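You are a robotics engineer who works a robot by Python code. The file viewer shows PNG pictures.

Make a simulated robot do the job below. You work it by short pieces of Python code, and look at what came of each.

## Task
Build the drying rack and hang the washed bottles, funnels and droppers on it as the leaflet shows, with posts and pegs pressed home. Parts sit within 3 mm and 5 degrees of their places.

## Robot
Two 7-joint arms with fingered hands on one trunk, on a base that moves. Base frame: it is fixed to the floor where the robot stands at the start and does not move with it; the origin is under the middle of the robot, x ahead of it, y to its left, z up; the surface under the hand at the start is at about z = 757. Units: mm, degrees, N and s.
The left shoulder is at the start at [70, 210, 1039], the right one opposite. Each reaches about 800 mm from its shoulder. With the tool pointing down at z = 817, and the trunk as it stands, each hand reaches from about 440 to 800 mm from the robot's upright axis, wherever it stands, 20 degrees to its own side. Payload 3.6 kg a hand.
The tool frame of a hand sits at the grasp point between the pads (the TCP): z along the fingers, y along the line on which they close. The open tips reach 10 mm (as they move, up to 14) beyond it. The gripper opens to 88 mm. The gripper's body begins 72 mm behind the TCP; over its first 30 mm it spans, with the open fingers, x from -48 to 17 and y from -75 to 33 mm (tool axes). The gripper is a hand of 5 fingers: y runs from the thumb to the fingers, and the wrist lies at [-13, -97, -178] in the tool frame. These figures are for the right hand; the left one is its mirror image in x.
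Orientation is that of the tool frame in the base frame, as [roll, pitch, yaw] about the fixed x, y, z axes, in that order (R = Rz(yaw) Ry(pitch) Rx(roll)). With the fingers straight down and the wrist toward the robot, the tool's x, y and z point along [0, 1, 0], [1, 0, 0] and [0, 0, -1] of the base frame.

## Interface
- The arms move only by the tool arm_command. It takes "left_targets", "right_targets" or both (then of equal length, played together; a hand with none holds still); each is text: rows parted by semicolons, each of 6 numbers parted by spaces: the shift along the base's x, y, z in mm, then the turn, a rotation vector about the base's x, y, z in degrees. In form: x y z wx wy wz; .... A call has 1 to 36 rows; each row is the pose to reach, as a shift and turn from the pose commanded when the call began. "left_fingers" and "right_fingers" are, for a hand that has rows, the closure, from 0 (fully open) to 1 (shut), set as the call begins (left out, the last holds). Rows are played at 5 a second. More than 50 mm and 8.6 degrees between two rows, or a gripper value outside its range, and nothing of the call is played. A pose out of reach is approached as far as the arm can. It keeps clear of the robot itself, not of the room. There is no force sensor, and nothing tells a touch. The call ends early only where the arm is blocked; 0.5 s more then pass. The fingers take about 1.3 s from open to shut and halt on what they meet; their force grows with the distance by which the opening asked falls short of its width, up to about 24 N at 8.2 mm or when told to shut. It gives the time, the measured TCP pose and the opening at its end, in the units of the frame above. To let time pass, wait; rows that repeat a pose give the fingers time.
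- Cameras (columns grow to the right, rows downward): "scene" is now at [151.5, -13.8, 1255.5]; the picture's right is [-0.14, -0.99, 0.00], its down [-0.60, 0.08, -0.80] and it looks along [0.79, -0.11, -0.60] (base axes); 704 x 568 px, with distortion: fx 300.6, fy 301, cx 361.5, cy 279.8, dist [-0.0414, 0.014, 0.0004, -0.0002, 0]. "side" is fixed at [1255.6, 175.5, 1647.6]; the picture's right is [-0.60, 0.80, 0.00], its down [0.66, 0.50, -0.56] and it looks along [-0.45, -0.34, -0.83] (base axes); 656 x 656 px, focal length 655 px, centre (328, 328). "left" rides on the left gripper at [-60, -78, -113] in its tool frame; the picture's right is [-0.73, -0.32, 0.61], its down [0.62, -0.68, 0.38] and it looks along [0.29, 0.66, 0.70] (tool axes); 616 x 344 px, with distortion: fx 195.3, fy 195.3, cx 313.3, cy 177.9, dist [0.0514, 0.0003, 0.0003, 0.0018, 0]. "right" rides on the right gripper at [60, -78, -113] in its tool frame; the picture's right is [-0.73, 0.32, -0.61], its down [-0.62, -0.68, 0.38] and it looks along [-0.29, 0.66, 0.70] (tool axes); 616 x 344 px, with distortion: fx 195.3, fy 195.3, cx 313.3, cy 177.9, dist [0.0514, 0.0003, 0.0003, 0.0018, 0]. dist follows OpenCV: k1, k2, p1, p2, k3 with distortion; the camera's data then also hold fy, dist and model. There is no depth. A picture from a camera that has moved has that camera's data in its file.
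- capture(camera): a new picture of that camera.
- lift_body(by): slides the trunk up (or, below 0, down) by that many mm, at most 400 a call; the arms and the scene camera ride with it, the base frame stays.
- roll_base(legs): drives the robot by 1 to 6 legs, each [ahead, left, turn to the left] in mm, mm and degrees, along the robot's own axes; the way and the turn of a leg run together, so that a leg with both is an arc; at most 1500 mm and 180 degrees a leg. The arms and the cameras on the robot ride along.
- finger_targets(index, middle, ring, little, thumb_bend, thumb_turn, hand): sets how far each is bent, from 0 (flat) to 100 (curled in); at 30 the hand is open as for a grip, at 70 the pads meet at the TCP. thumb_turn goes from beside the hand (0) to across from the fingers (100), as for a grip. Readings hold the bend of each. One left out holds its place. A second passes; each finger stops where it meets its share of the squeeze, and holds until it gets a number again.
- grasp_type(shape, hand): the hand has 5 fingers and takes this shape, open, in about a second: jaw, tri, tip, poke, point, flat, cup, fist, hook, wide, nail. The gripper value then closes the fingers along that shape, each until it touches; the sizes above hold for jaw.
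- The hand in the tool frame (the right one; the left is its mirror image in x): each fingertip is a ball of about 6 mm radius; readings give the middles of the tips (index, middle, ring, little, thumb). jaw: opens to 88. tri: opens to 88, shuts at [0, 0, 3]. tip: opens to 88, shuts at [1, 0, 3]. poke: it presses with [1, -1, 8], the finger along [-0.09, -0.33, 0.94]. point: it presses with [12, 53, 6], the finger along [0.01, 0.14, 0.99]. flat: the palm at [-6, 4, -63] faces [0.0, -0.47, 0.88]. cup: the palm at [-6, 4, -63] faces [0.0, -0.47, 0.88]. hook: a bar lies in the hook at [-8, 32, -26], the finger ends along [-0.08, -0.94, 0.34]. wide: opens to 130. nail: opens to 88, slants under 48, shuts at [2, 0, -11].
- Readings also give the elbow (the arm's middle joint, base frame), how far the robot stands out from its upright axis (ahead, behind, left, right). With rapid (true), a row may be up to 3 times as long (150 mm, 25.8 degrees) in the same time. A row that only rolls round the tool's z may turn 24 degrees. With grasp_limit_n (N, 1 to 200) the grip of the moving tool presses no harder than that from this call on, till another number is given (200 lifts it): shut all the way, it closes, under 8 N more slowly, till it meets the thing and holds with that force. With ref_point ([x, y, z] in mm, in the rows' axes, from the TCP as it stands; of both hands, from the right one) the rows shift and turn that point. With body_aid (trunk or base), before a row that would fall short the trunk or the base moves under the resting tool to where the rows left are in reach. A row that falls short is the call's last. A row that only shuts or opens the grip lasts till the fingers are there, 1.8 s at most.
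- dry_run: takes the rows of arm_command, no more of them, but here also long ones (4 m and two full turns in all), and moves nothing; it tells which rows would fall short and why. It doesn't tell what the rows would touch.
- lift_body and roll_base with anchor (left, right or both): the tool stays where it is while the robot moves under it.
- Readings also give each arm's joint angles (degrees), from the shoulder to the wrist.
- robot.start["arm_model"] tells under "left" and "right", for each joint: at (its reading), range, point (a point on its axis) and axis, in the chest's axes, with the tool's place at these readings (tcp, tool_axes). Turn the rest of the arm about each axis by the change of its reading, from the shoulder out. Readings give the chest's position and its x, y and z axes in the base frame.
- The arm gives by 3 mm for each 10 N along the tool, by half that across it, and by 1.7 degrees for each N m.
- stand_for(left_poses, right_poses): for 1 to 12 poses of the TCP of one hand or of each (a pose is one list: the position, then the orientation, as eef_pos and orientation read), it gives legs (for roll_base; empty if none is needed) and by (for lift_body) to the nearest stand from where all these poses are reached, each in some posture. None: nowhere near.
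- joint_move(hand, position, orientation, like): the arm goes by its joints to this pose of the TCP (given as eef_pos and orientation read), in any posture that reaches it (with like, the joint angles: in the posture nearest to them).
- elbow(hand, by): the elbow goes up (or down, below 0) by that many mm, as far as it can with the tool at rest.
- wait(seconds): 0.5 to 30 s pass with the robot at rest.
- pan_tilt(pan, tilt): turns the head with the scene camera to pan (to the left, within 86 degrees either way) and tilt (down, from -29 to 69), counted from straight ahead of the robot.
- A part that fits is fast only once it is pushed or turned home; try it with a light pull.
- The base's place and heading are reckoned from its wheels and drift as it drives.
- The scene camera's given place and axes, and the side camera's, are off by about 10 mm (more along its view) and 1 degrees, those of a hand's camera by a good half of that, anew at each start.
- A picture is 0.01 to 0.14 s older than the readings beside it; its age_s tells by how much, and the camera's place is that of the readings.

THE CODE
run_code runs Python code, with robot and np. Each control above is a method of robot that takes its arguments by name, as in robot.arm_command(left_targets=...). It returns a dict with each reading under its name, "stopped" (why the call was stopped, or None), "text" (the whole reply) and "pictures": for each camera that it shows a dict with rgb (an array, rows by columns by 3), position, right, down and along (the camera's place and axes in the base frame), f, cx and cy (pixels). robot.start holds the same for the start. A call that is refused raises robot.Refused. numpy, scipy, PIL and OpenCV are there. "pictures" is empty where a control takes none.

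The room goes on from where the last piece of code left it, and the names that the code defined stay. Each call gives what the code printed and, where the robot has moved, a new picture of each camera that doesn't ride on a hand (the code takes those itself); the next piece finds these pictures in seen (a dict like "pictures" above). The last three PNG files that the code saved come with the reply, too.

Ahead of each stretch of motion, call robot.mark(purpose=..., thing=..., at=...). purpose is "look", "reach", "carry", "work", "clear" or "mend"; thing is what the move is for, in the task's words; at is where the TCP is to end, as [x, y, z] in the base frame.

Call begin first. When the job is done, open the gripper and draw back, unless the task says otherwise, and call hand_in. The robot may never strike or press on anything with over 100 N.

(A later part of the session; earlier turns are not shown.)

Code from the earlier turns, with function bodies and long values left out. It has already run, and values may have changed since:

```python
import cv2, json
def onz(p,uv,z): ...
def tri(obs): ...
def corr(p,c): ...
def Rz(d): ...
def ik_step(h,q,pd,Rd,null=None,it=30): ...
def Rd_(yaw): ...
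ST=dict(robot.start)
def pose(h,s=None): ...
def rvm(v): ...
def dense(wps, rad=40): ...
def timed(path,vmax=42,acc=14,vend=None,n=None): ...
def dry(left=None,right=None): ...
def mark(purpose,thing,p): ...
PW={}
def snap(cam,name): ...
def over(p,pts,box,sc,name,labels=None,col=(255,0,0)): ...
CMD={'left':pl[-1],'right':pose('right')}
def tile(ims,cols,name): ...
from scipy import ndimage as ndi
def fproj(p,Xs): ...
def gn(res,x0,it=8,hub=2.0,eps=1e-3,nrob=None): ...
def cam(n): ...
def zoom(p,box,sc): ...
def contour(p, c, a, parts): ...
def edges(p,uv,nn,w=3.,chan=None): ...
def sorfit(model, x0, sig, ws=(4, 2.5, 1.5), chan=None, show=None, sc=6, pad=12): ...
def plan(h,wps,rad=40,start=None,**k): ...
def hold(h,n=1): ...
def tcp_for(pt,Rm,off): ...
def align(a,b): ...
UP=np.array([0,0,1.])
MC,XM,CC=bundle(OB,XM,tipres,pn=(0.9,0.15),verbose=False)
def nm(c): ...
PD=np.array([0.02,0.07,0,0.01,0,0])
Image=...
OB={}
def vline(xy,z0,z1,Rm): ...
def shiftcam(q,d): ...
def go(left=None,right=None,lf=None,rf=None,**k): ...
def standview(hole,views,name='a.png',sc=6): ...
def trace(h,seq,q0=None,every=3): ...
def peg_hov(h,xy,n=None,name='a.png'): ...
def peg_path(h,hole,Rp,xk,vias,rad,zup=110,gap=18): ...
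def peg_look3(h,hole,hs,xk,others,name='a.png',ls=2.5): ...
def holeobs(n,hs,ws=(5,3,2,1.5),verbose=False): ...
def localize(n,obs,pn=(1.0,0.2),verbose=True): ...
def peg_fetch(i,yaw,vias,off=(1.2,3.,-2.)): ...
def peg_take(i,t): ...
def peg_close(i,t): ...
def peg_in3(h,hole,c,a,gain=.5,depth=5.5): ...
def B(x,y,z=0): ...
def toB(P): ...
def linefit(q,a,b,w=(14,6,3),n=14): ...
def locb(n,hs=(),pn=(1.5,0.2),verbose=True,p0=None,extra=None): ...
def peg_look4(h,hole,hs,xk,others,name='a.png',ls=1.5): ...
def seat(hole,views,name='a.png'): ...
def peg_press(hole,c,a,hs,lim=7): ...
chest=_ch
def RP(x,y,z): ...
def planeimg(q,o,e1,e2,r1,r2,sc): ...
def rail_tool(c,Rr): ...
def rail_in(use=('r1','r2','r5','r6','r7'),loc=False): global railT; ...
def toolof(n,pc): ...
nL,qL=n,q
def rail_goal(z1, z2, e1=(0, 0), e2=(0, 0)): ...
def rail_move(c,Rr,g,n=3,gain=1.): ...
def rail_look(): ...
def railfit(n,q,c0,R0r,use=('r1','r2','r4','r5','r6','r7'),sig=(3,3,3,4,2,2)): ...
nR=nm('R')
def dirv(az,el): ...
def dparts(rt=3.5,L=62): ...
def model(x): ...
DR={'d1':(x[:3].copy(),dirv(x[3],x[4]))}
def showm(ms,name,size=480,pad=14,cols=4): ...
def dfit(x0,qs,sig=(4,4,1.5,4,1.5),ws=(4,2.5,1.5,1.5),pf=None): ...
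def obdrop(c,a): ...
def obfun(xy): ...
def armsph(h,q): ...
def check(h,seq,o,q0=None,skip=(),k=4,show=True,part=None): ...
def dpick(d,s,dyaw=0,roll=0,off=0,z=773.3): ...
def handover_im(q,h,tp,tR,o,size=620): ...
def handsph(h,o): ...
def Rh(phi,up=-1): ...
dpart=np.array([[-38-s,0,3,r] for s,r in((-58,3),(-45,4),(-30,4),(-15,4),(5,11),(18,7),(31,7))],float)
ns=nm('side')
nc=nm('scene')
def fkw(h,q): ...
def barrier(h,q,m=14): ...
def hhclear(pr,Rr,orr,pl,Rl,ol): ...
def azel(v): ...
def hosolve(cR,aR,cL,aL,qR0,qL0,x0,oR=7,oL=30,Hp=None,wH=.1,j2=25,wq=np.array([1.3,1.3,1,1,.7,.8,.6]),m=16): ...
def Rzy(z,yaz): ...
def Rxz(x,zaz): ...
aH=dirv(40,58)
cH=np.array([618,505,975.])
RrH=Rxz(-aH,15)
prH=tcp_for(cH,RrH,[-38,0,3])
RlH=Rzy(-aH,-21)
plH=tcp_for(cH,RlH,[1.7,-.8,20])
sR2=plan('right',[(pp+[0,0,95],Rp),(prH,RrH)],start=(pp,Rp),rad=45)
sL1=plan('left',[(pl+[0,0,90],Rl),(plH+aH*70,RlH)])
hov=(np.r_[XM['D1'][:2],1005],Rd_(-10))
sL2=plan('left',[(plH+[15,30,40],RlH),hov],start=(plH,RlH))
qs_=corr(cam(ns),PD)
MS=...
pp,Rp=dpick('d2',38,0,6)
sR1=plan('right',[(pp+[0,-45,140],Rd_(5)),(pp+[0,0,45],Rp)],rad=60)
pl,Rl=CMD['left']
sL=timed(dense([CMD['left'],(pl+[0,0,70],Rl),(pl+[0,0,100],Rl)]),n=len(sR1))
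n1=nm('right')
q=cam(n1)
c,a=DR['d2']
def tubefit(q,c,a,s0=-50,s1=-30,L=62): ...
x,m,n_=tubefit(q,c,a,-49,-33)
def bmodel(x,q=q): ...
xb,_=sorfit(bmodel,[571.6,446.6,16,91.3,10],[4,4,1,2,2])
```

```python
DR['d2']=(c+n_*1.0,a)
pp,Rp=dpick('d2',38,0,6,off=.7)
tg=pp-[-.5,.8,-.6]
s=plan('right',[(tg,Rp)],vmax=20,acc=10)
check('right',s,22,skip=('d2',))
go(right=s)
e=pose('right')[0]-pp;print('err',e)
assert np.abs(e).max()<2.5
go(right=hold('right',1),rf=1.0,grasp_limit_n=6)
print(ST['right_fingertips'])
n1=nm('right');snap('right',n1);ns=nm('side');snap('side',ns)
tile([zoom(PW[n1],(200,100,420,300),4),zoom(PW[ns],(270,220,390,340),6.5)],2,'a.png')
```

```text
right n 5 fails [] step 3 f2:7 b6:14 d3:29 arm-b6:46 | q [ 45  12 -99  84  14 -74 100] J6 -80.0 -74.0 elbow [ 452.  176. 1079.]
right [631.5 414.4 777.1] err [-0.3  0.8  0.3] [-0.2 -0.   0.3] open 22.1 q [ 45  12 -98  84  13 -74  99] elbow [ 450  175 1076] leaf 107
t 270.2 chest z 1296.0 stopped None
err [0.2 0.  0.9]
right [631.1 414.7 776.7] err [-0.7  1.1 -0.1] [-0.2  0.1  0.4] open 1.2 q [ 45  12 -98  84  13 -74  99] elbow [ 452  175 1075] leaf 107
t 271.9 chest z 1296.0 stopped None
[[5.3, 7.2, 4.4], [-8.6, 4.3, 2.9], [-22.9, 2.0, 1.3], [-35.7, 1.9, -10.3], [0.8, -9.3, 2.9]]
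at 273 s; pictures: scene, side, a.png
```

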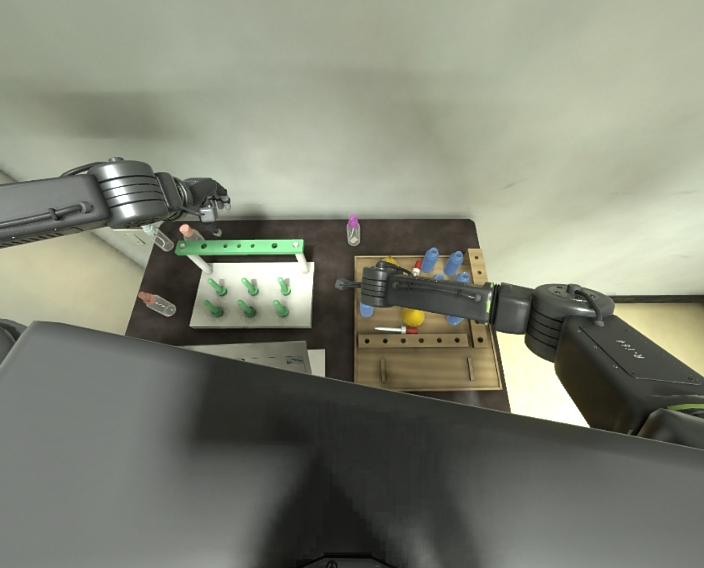

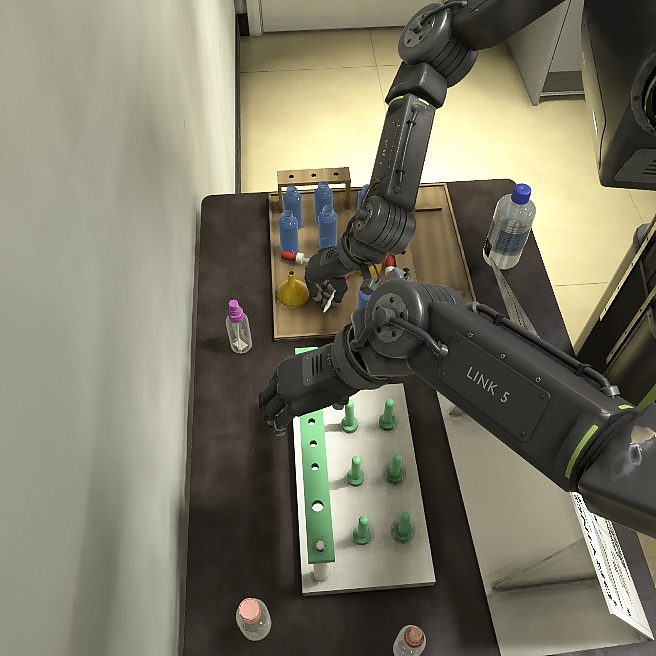

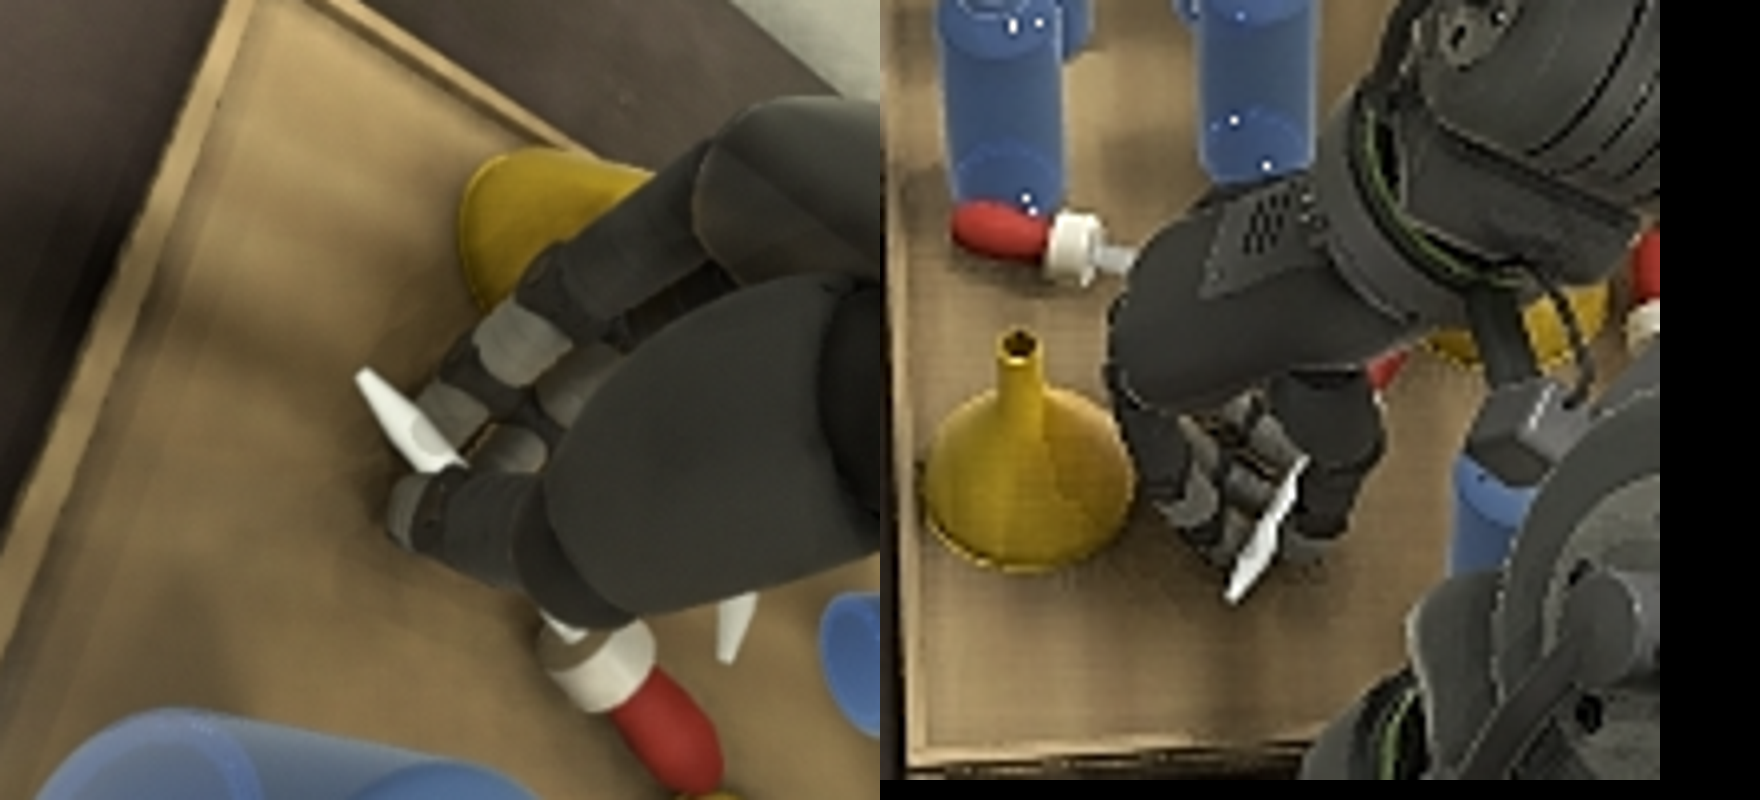

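```python
qh=cam(n1);qs_=corr(cam(ns),PD)
tipH=[200+363/4-.5,100+373/4-.5];tipS=[270+(1232-880)/6.5-.5,220+600/6.5-.5]
print(tri([(qh,[tipH]),(qs_,[tipS])]))
def dmodel(x,spec):
    a=dirv(x[3],x[4]);return [(q,x[:3],a,parts) for q,parts in spec]
TIP=[('s',-60.5,1.7,-52,3.2,4)];COL=[('s',2,10,8,10,3)];BULB=[('s',12,6.6,18,7,3),('s',20,7,28,6.8,3)]
spec=[(qh,TIP+COL+BULB+[('c',0,10,-60,60,7)]),(qs_,TIP+[('s',-50,3.5,-44,3.5,3)])]
x,_=sorfit(lambda x:dmodel(x,spec),[612,382,773.7,-118,0],[5,5,1,6,2],ws=(5,3,2,1.5))
showm(dmodel(x,spec),'a.png',800)
tp,tR=PW[n1]['tool'];print('in tool',tR.T@(x[:3]-tp),tR.T@dirv(x[3],x[4]))
Image.fromarray(over(qh,[XM['f1'],np.r_[XM['f1'][:2],763.7],XM['f2'],DR['d3'][0]-62*DR['d3'][1]],(100,60,520,344),3.5,None)).save('b.png')
```

```text
(array([641.3, 435.8, 775.6]), [0.7112859999756012, 0.711285999975561])
fit [ 611.63  380.23  774.86 -117.27   -2.58] +- [0.14 0.42 0.49 0.41 0.68] med res 0.14 inl 0.81
in tool [-38.6  -8.1   2.8] [-1.  -0.2  0.1]
at 273 s; pictures: a.png, b.png
```

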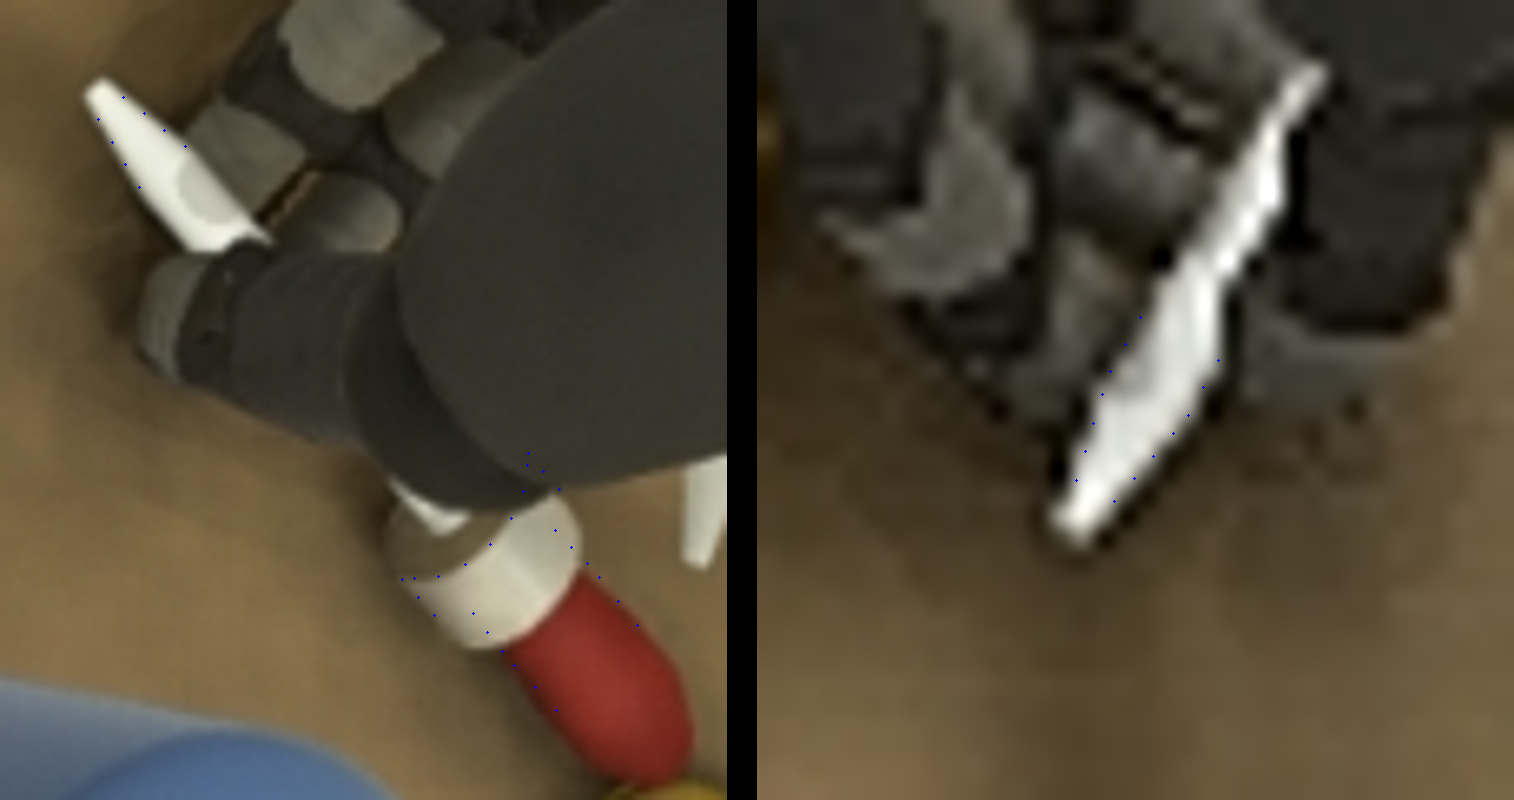

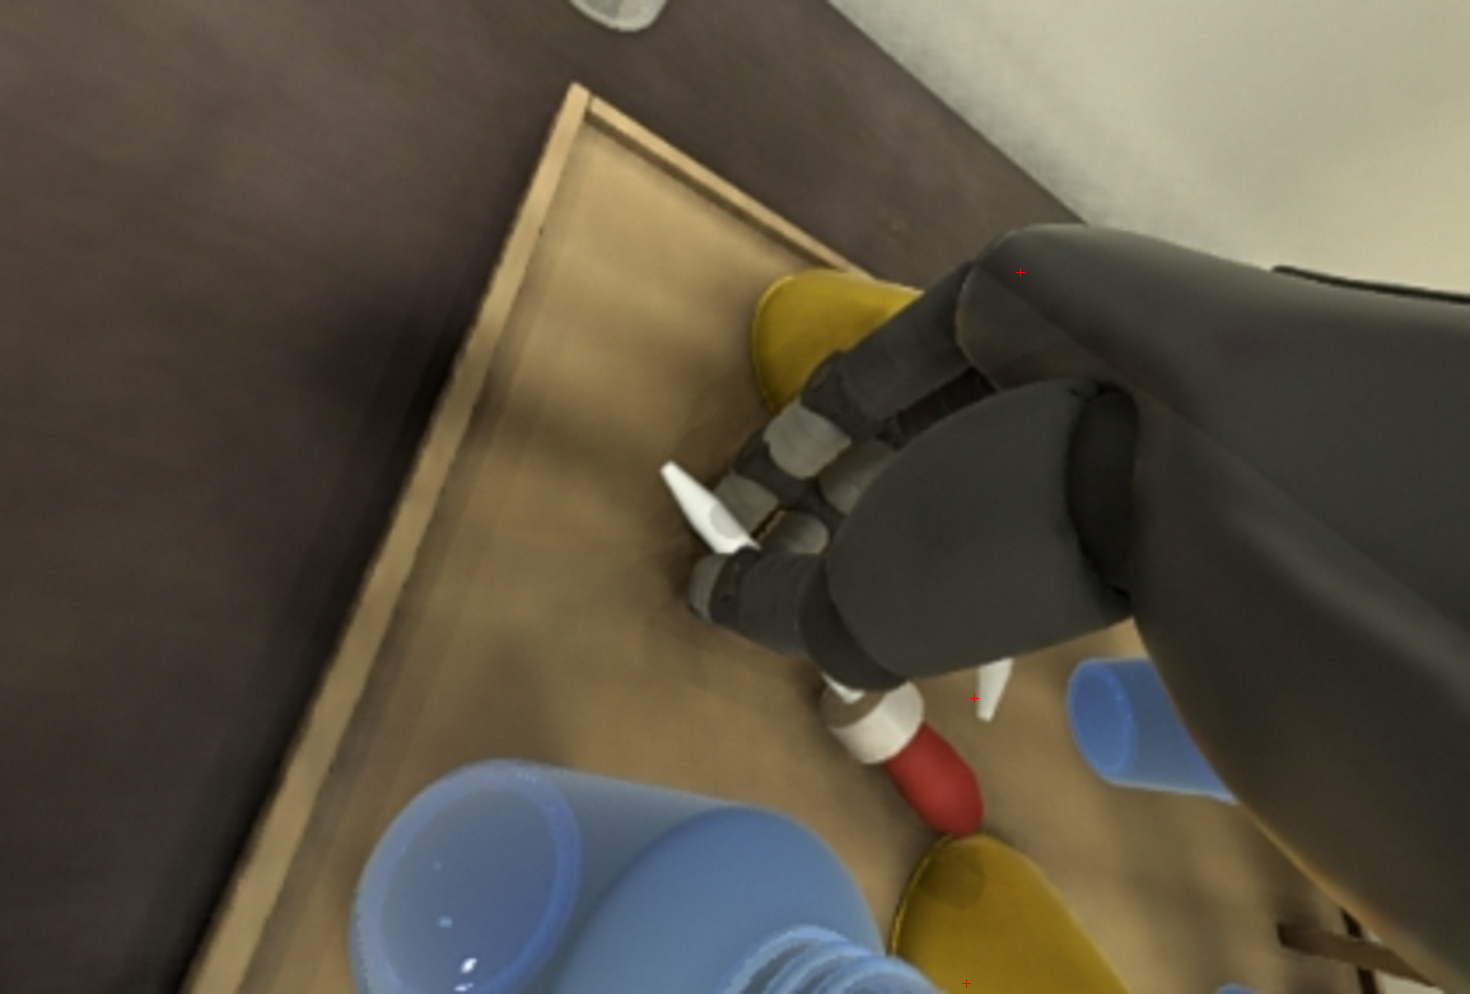

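```python
cR=tR.T@(x[:3]-tp);aR=tR.T@dirv(x[3],x[4]);OB.pop('d2',None)
def jpath(h,qa,qb,n=40): return [fkw(h,qa+(qb-qa)*t)[:2] for t in np.linspace(0,1,n)]
def ikw(h,q,p,Rm):
    c,Rc=chest();return ik_step(h,q,Rc.T@(p-c),Rc.T@Rm,it=60)
def dpart_of(c,a): return np.array([np.r_[c+a*s,r] for s,r in((-58,3),(-45,4),(-30,4),(-15,4),(5,11),(18,7),(31,7))])
def rH(cR,aR,cH=cH,aH=aH,Rn=RrH):
    Rm=align(Rn@aR,aH)@Rn;return tcp_for(cH,Rm,cR),Rm
pH,RH_=rH(cR,aR);print(pH,azel(RH_[:,2]),azel(RH_[:,1]))
qa=np.array(ST['right_joint angles'],float);p0,R0=CMD['right']
for via in ([(p0+[0,0,35],R0)],[(p0+[0,0,35],R0),(p0+[0,15,110],Rz(35)@R0)],[(p0+[0,0,35],R0),(p0+[0,15,110],rvm(np.array([0,-20,20.]))@R0)]):
    s=plan('right',via+[(pH,RH_)],rad=25);print(len(s));q=check('right',s,5,part=dpart_of(cR,aR),k=5)
trace('right',s,every=2)
```

```text
[601.2 492.8 941.3] [ 16. -26.] [116. -20.]
25
right n 25 fails [] step 5 part-f1:12 b6:13 part-d3:14 f2:17 part-b6:25 | q [  94    2 -146  118  -27  -46   38] J6 -80.0 -46.0 elbow [ 551.  201. 1292.]
26
right n 26 fails [] step 6 part-f1:12 part-d3:14 f2:17 b6:17 d3:33 | q [  85   12 -136  118  -21  -40   20] J6 -78.0 -40.0 elbow [ 536.  153. 1252.]
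26
right n 26 fails [] step 6 part-f1:12 part-d3:14 f2:17 b6:17 d3:33 | q [  93    3 -145  118  -27  -45   37] J6 -79.0 -45.0 elbow [ 550.  198. 1290.]
[632. 414. 786.] True [ 45.  13. -97.  86.  14. -75.  99.] [ 451.  173. 1080.] 106
[632. 417. 830.] True [ 49.  16. -98.  96.  11. -79.  99.] [ 457.  153. 1094.] 90
[632. 425. 868.] True [  51.   20. -102.  106.    0.  -78.   98.] [ 458.  132. 1106.] 83
[630. 432. 890.] True [  55.   21. -107.  111.   -7.  -76.   94.] [ 464.  123. 1119.] 82
[627. 439. 896.] True [  58.   21. -112.  112.  -11.  -74.   87.] [ 473.  125. 1130.] 80
[624. 446. 901.] True [  61.   20. -117.  113.  -15.  -71.   80.] [ 484.  128. 1143.] 82
[620. 453. 907.] True [  65.   18. -122.  114.  -18.  -69.   73.] [ 494.  131. 1158.] 85
[617. 460. 913.] True [  69.   17. -127.  115.  -21.  -65.   66.] [ 505.  135. 1175.] 91
[614. 467. 919.] True [  74.   15. -131.  115.  -23.  -62.   60.] [ 516.  142. 1195.] 97
[610. 473. 925.] True [  79.   13. -135.  116.  -25.  -57.   53.] [ 527.  151. 1217.] 102
[607. 480. 931.] True [  84.   10. -139.  117.  -26.  -53.   47.] [ 537.  164. 1241.] 108
[604. 487. 936.] True [  89.    6. -142.  117.  -27.  -49.   42.] [ 545.  181. 1267.] 112
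[602. 492. 941.] True [  92.    3. -145.  118.  -27.  -46.   38.] [ 550.  195. 1287.] 115
[601. 493. 941.] True [  93.    3. -145.  118.  -27.  -45.   37.] [ 550.  198. 1290.] 115
at 273 s; pictures: none, as the robot has not moved
```

```python
s=plan('right',[(p0+[0,0,35],R0),(p0+[0,15,115],Rz(48)@R0),(pH,RH_)],rad=[25,70])
q=check('right',s,5,part=dpart_of(cR,aR),k=5)
sl=plan('left',[(plH+aH*55,RlH)]);sl=hold('left',len(s)-14)+timed(dense([CMD['left'],(plH+aH*55+[10,40,0],RlH),(plH+aH*55,RlH)]),n=14)
check('left',sl,30)
print('hh',min(hhclear(a[0],a[1],5,b[0],b[1],30).min() for a,b in zip(s,sl)))
dry(sl,s)
mark('carry','dropper',pH)
go(left=sl,right=s,lf=0.66)
def four():
    global nL,nR,ns,nc
    nL=nm('left');snap('left',nL);nR=nm('right');snap('right',nR);ns=nm('side');snap('side',ns);nc=nm('scene');snap('scene',nc)
def crop(q,P,w,size=480):
    u=fproj(q,P)[0];d=np.linalg.norm(P-q['position']);r=max(12,int(w*q['f']/d));u=np.round(u).astype(int)
    return zoom(q,(u[0]-r,u[1]-r,u[0]+r,u[1]+r),size/(2*r))
def views(P,w=70,name='a.png',size=480):
    tile([crop(q,P,w,size) for q in (cam(nL),cam(nR),corr(cam(ns),PD),cam(nc))],4,name)
four();views(cH-aH*10)
print(ST['right_fingertips'])
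```

```text
right n 26 fails [] step 6 part-f1:12 part-d3:14 f2:17 b6:17 d3:33 | q [  82   15 -133  118  -19  -39   14] J6 -78.0 -39.0 elbow [ 528.  141. 1238.]
left n 26 fails [] step 6 rail:91 P1:100 P2:133 wall:142 | q [ 76  65 -91 126  73 -51  66] J6 -56.0 -50.0 elbow [ 521.  899. 1258.]
hh 65.59122778518267
DRY: every row is in reach
left [ 649.8  530.7 1036. ] err [ 1.   1.9 -3.1] [-0.1  0.2 -0.2] open 29.7 q [ 79  66 -94 126  73 -50  66] elbow [ 519  899 1262] leaf 180
right [601.4 493.1 941.4] err [0.2 0.3 0.1] [-0.3  0.3  0.1] open 1.2 q [  82   15 -132  118  -17  -39   11] elbow [ 528  139 1232] leaf 114
t 278.9 chest z 1294.0 stopped None
[[4.8, 5.8, 3.4], [-10.9, 3.8, 2.3], [-23.3, 0.2, 0.4], [-35.7, 1.9, -10.3], [0.2, -8.8, 2.7]]
at 279 s; pictures: scene, side, a.png
```

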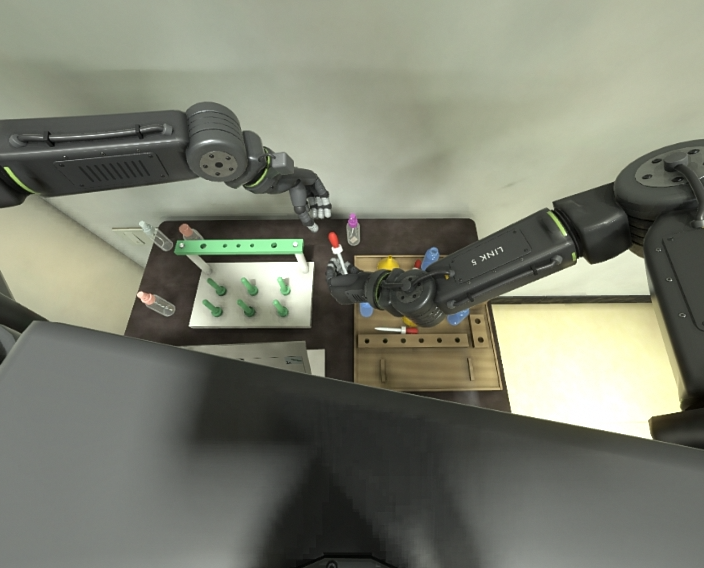

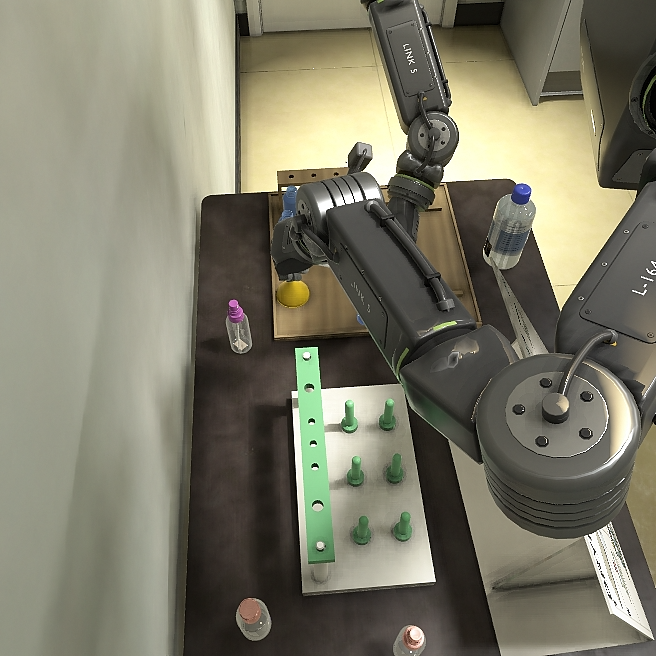

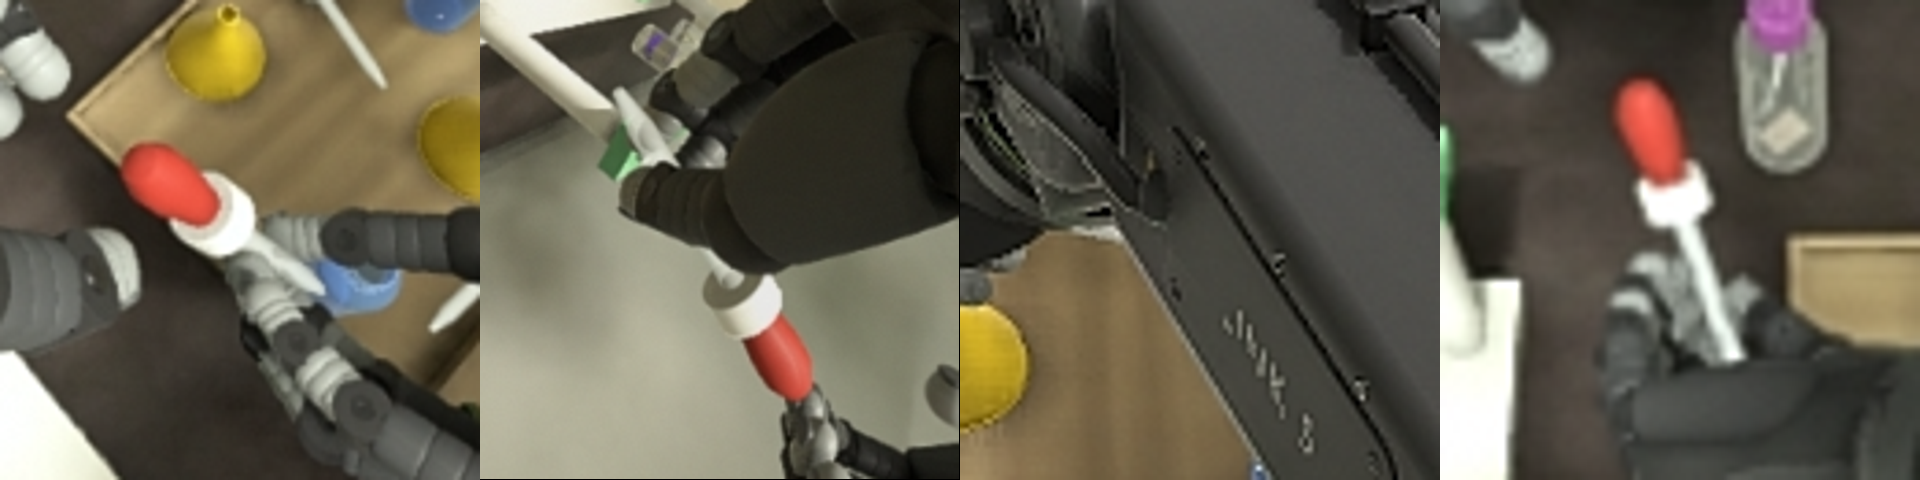

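```python
qL_,qR_,qc_=cam(nL),cam(nR),cam(nc)
SB=[11,15,19,23,27,31]
def bulb(r,i0=0): return [('s',SB[i]+.5,r[i]+(r[i+1]-r[i])/8,SB[i+1]-.5,r[i+1]-(r[i+1]-r[i])/8,2) for i in range(i0,len(SB)-1)]
def m1(x):
    a=dirv(x[3],x[4]);r=x[5:11]
    return [(qL_,x[:3],a,bulb(r,1)+[('c',10,10,-150,150,12),('c',0,10,-70,70,7)]),(qR_,x[:3],a,bulb(r,1)+TIP+COL+[('c',0,10,-60,60,7),('c',10,10,-60,60,7)]),(shiftcam(qc_,x[11:13]),x[:3],a,bulb(r)+COL+[('s',-30,3.5,-5,3.5,5)])]
x,_=sorfit(m1,np.r_[cH,40,58,5.5,6.3,7,7,6.8,5.8,0,0],[5,5,5,8,8]+[1]*6+[3,3],ws=(5,3,2,1.5))
showm(m1(x),'a.png',620)
tp,tR=PW[nR]['tool'];print('in tool',tR.T@(x[:3]-tp),azel(tR.T@dirv(x[3],x[4])))
```

```text
fit [620.35 504.46 976.7   32.68  63.52   5.21   5.03   4.16   6.56   6.59   6.48  -1.87   0.08] +- [0.11 0.12 0.1  0.37 0.4  0.63 0.12 0.18 0.19 0.11 0.23 0.25 0.53] med res 0.41 inl 0.60
in tool [-40.2 -10.4   3.5] [-165.   -1.]
at 279 s; pictures: a.png
```

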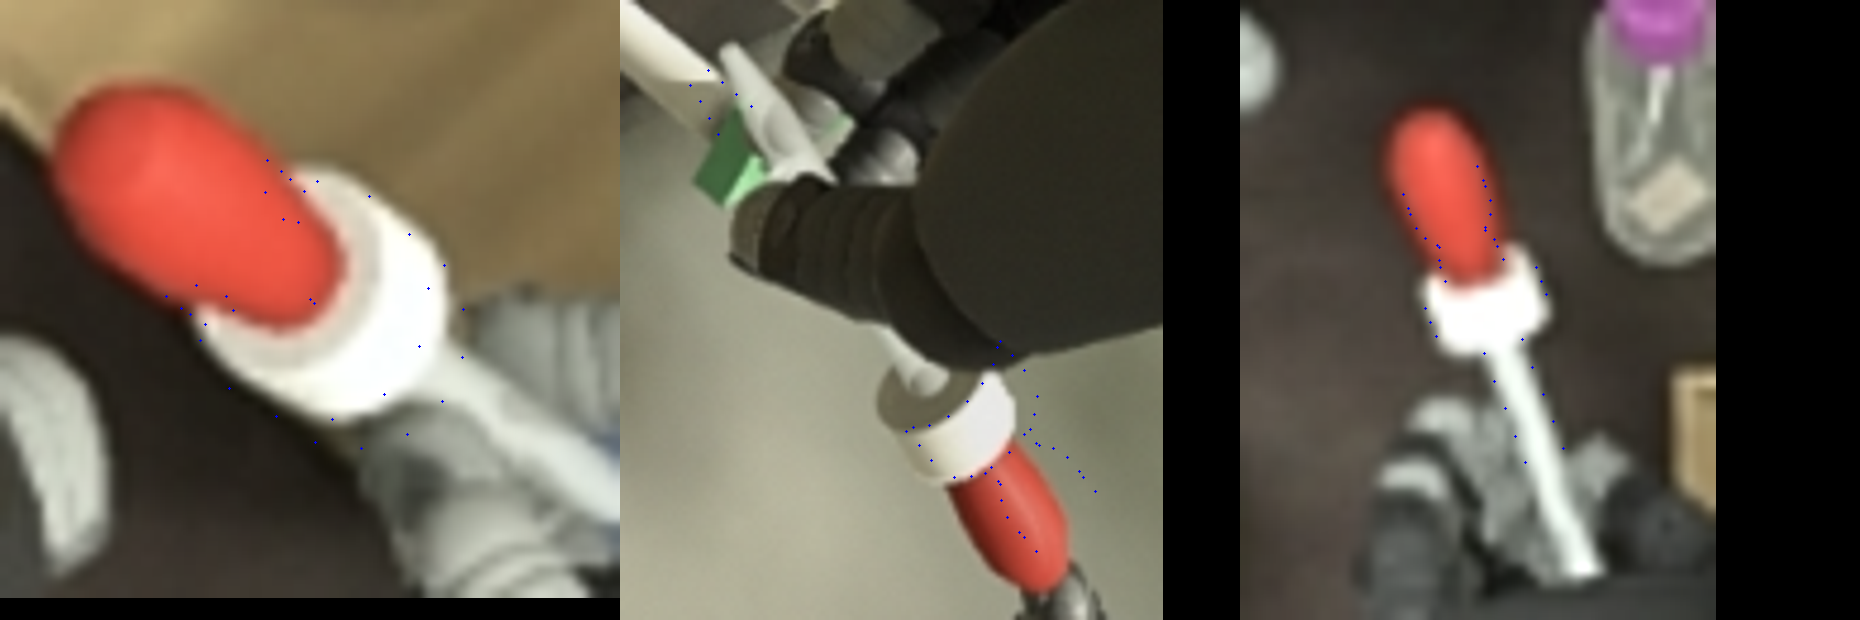

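```python
def blob(q,P,col='red'):
    im=q['rgb'].astype(float);r,g,b=im[...,0],im[...,1],im[...,2]
    m={'red':(r>1.7*g)&(r>1.7*b)&(r>70),'yellow':(r>2.2*b)&(g>1.8*b)&(r>80),'blue':(b>1.25*r)&(b>60)}[col]
    lab,n=ndi.label(m);u=fproj(q,P)[0];best=None
    for k in range(1,n+1):
        yy,xx=np.nonzero(lab==k)
        if len(xx)<25: continue
        c=np.array([xx.mean(),yy.mean()]);d=np.linalg.norm(c-u)
        if best is None or d<best[0]: best=(d,c,lab==k)
    return best[1],best[2]
Pb=cH+aH*24
ob=[(q,[blob(q,Pb)[0]]) for q in (qL_,qR_,qc_)]
Xb,e=tri(ob[:2]);print(Xb,e,tri(ob))
tp,tR=PW[nR]['tool'];g0=tp+tR@[0,-1,3];a0=(Xb-g0)/np.linalg.norm(Xb-g0);print(np.linalg.norm(Xb-g0),azel(a0))
x,_=sorfit(m1,np.r_[Xb-a0*24.5,azel(a0),5.8,6.5,7,7.2,7,6,0,0],[3,3,3,4,4]+[.7]*6+[3,3],ws=(3,2,1.5,1.5))
showm(m1(x),'a.png',620)
print('in tool',tR.T@(x[:3]-tp),azel(tR.T@dirv(x[3],x[4])))
```

```text
[635.6 510.  998.4] [1.2435553892965028, 1.243555389296527] (array([635. , 509.7, 997.8]), [1.0572204726179937, 1.702922364062887, 1.0485109741521481])
68.01704048610627 [29. 59.]
fit [623.17 503.26 975.09  29.85  55.34   5.34   6.25   7.     7.22   7.39   7.03   0.67   1.78] +- [0.11 0.12 0.08 0.3  0.35 0.49 0.23 0.11 0.13 0.12 0.19 0.42 1.02] med res 0.31 inl 0.75
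in tool [-39.1 -12.    6.3] [-166.    8.]
at 279 s; pictures: a.png
```

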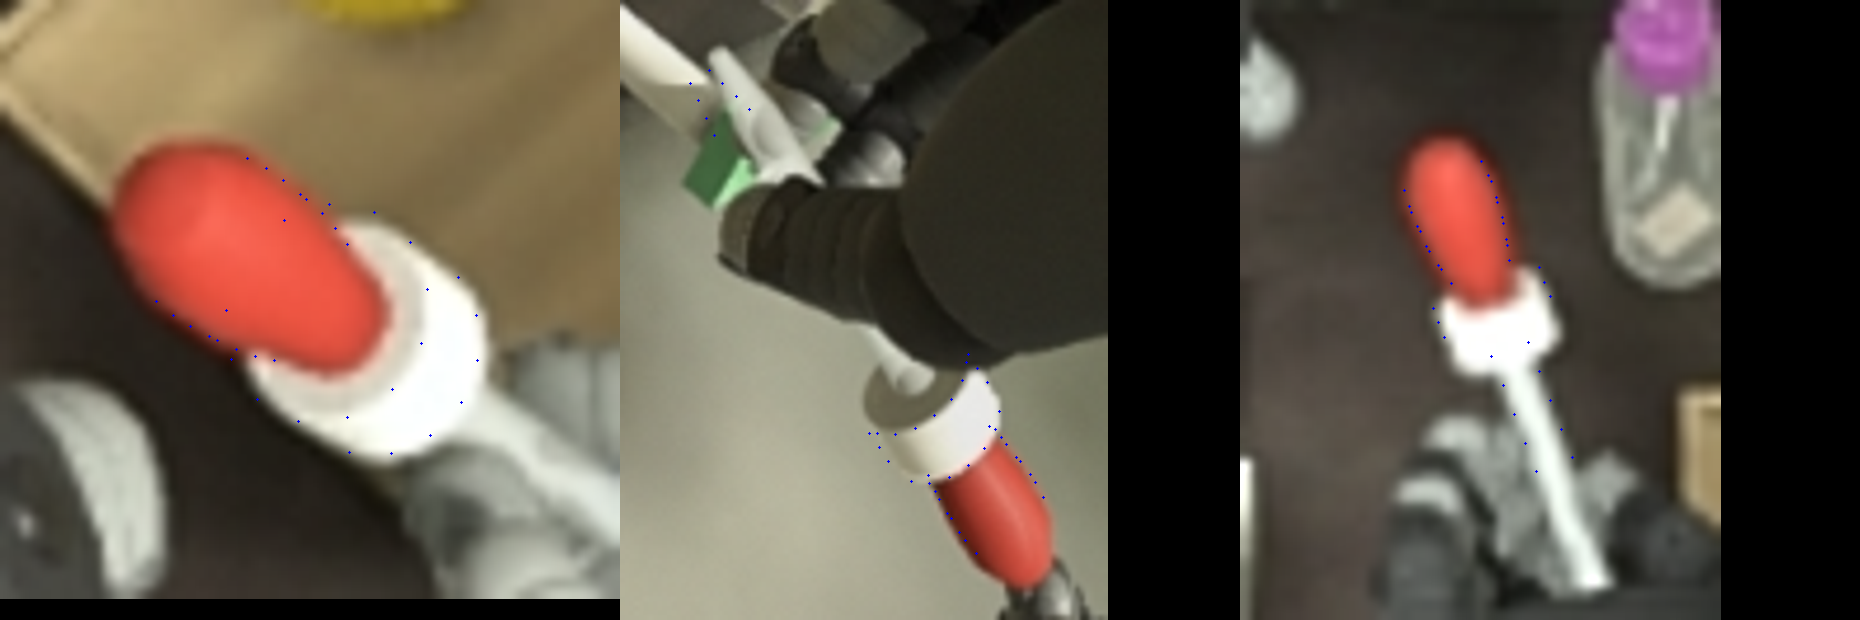

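```python
def gridzoom(q,box,sc,step=10):
    im=zoom(q,box,sc).copy()
    for u in range(int(np.ceil(box[0]/step))*step,box[2],step): X=int((u-box[0]+.5)*sc);cv2.line(im,(X,0),(X,8),(255,0,0),1);cv2.putText(im,str(u),(X-12,20),0,.4,(255,0,0),1)
    for v in range(int(np.ceil(box[1]/step))*step,box[3],step): Y=int((v-box[1]+.5)*sc);cv2.line(im,(0,Y),(8,Y),(255,0,0),1);cv2.putText(im,str(v),(10,Y+4),0,.4,(255,0,0),1)
    return im
a=dirv(x[3],x[4]);print(fproj(qR_,[x[:3]-62*a,x[:3]+40*a]),fproj(qL_,[x[:3]-62*a,x[:3]+40*a]))
tile([gridzoom(qR_,(270,180,400,320),7),gridzoom(qL_,(215,185,335,295),8)],2,'a.png')
```

```text
[[292.4 193.2]
 [365.1 298.4]] [[387.3 243.9]
 [339.4 212. ]]
at 279 s; pictures: a.png
```

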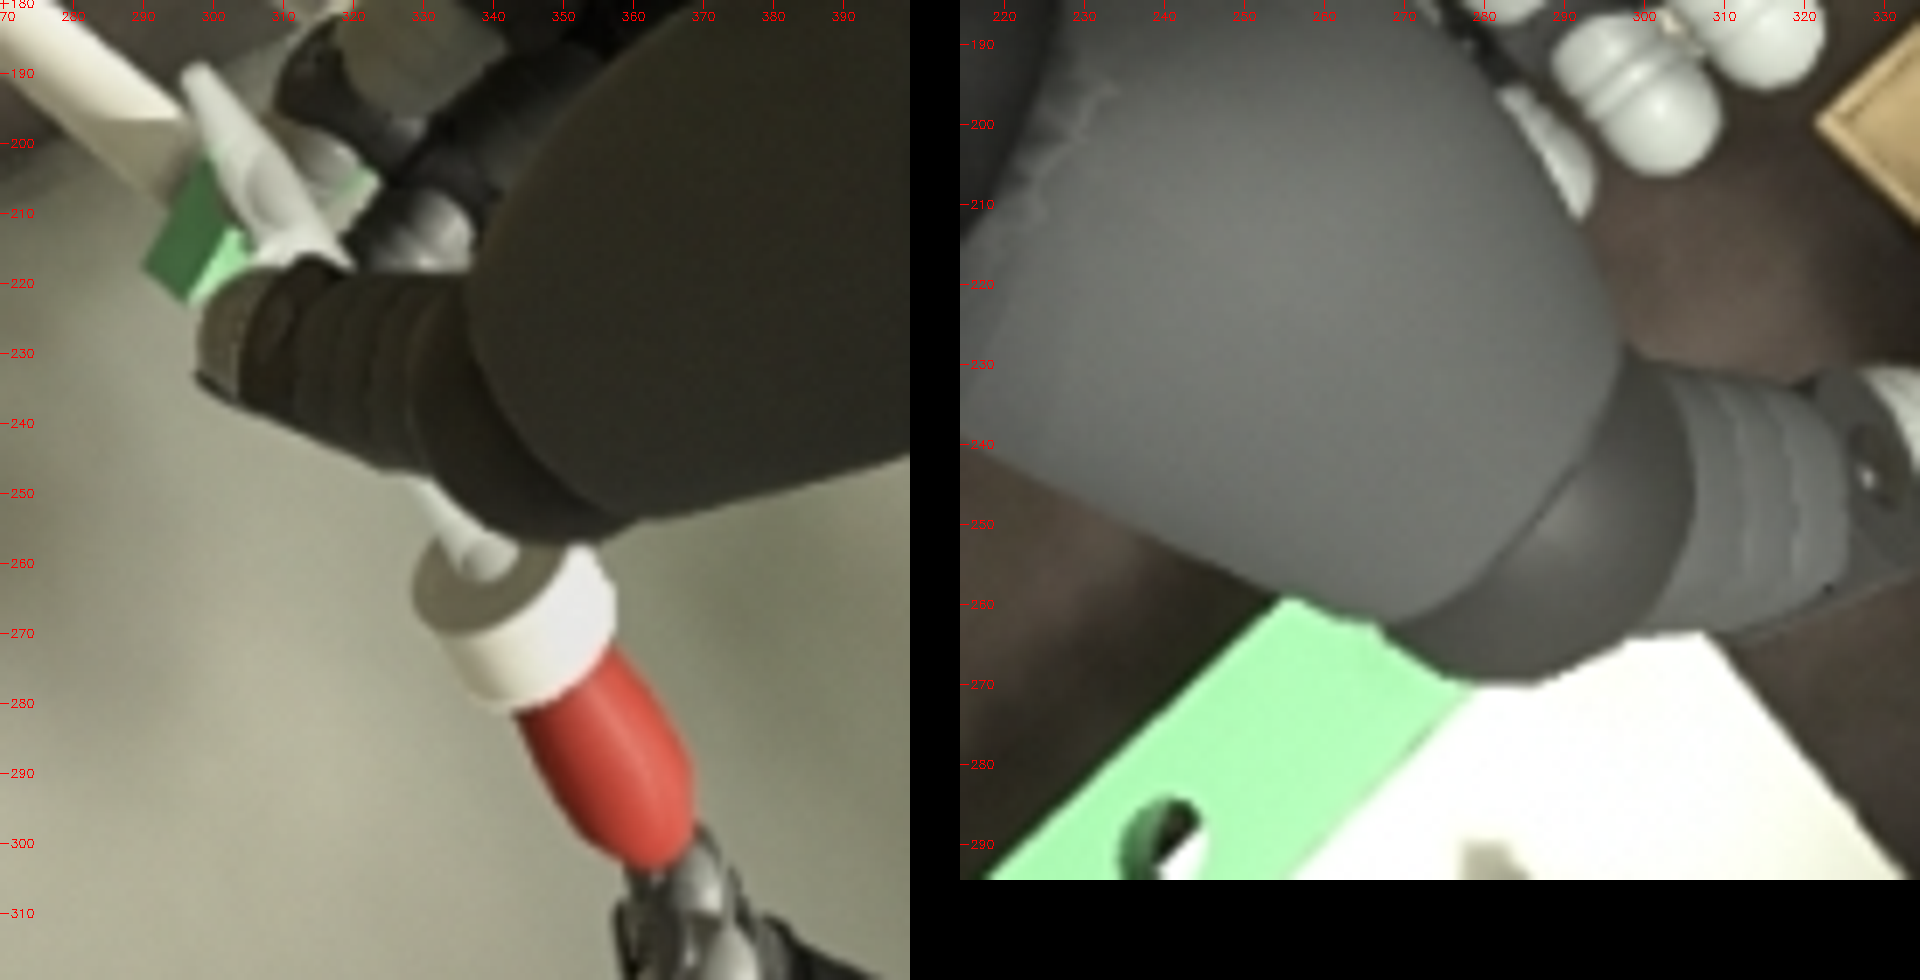

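```python
def gfit(model,x0,sig,ws=(3,2,1.5),extra=None,chan=None,verbose=True):
    x0=np.array(x0,float);x=x0.copy();sig=np.array(sig,float);ex=extra or (lambda x:np.zeros(0))
    if extra: x=gn(lambda x:np.r_[ex(x),(x-x0)/sig],x,it=4,hub=1.5,nrob=0).x
    for w in ws:
        E=[edges(p,*contour(p,c,a,parts),w,chan) for p,c,a,parts in model(x)]
        def res(x):
            r=[]
            for (p,c,a,parts),(e,ok) in zip(model(x),E):
                uv,nn=contour(p,c,a,parts);r.append(((uv-e)*nn).sum(1)*ok/0.35)
            return np.concatenate(r+[ex(x),(x-x0)/sig])
        n=sum(len(e[0]) for e in E);so=gn(res,x,it=4,hub=1.5,nrob=n);x=so.x
    r=so.fun[:n]*0.35;sd=np.sqrt(np.diag(np.linalg.inv(so.jac.T@so.jac)))
    if verbose:
        with np.printoptions(precision=2): print('fit',x,'+-',sd[:5],'med %.2f inl %.2f'%(np.median(np.abs(r)),np.mean(np.abs(r)<.6)),'ex',np.round(ex(x),1))
    return x
def m2(x):
    a=dirv(x[3],x[4]);r=x[5:11];rc,hc=x[15],x[16];CO=[('s',2,rc,hc-2,rc,3)]
    return [(qL_,x[:3],a,bulb(r,2)+[('s',31,r[5],35,r[5]-1.5,2),('c',hc,rc,-110,110,10),('c',0,rc,-70,70,7)]),(shiftcam(qR_,x[13:15]),x[:3],a,bulb(r,1)+CO+[('c',0,rc,-60,60,7),('c',hc,rc,-60,60,7)]),(shiftcam(qc_,x[11:13]),x[:3],a,bulb(r)+CO+[('s',-30,3.5,-5,3.5,5)])]
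bl=blob(qL_,Pb)[0];br=blob(qR_,Pb)[0]
def ex2(x):
    a=dirv(x[3],x[4]);qq=shiftcam(qR_,x[13:15])
    return np.r_[(fproj(qq,x[:3]-62*a)[0]-[297.3,189.3])/.6,(fproj(qq,x[:3]+27*a)[0]-br)/1.5,(fproj(qL_,x[:3]+27*a)[0]-bl)/1.5,(tR.T@(x[:3]-40*a-tp)-[0,-1,3])/2]
x=gfit(m2,np.r_[Xb-a0*26,azel(a0),5.8,6.5,7,7.2,7,6,0,0,0,0,10,10],[3,3,3,4,4]+[.7]*6+[3,3,1.5,1.5,.7,.7],extra=ex2,ws=(3,2,1.5,1.5))
showm(m2(x),'a.png',620)
print('in tool',tR.T@(x[:3]-tp),azel(tR.T@dirv(x[3],x[4])))
```

```text
fit [621.63 503.2  975.34  26.92  52.45   5.84   6.86   6.83   7.26   7.42   7.4    0.84   2.83   0.11  -0.44   9.39  10.3 ] +- [0.14 0.25 0.94 0.34 0.38] med 0.16 inl 0.91 ex [ 0.4  1.6 -1.1 -1.9 -0.9 -0.7 -0.5  0.  -2.8]
in tool [-38.8 -11.5   4.9] [-164.   11.]
at 279 s; pictures: a.png
```

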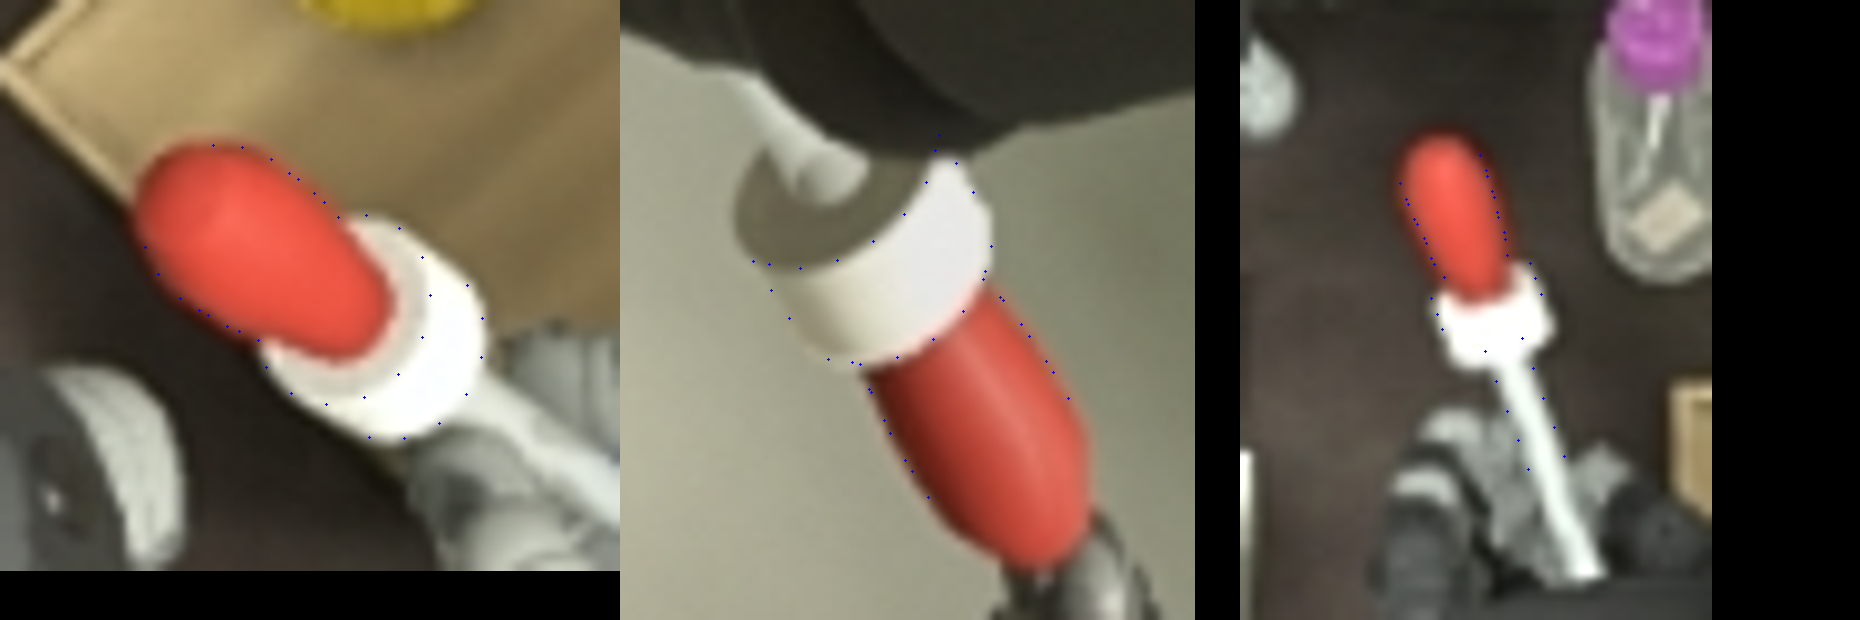

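```python
RB=[5.8,6.7,6.9,7.3,7.4,7.3];RC=9.4;HC=10.3
cD,aD=x[:3],dirv(x[3],x[4]);cLt=np.array([1.7,-.8,19.5])
Rl=Rzy(-aD,-24);pl=tcp_for(cD,Rl,cLt)
print('hh',hhclear(*pose('right'),5,pl,Rl,30).min(),hhclear(*pose('right'),22,pl,Rl,13).min())
er=np.array([.8,1.6,-2.4])
s=plan('left',[(pl+aD*30-er,Rl),(pl-er,Rl)],rad=15,vmax=25,acc=10)
check('left',s,30)
mark('reach','dropper',pl)
go(left=s)
print('err',pose('left')[0]-pl)
four();views(cD+aD*10,50)
def mD(x,spec):
    a=dirv(x[3],x[4]);return [(shiftcam(q,x[5+2*i:7+2*i]),x[:3],a,p) for i,(q,p) in enumerate(spec)]
CO=[('s',2,RC,HC-2,RC,3)]
showm(mD(np.r_[x[:5],0,0,0,0],[(cam(nL),bulb(RB,2)+[('c',HC,RC,-110,110,10),('c',0,RC,-70,70,7)]),(cam(nR),bulb(RB,1)+CO+TIP+[('c',0,RC,-60,60,7),('c',HC,RC,-60,60,7)])]),'b.png',620)
print(ST['left_fingertips'])
```

```text
hh 15.812801619147994 23.31372317530834
left n 6 fails [] step 4 rail:82 P1:85 spray:139 arm-wall:140 | q [ 76  57 -97 119  78 -51  64] J6 -53.0 -50.0 elbow [ 551.  867. 1242.]
left [632.6 506.  991. ] err [ 0.8  0.9 -2.6] [ 0.2  0.1 -0.2] open 29.7 q [ 76  57 -98 119  77 -51  64] elbow [ 547  865 1246] leaf 178
t 280.5 chest z 1296.0 stopped None
err [-0.  -0.7 -0.2]
[[-5.5, 21.7, 3.3], [8.6, 21.5, 3.0], [23.2, 22.1, 1.0], [35.6, 22.8, -10.4], [-0.1, -22.0, 3.2]]
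at 280 s; pictures: scene, side, a.png, b.png
```

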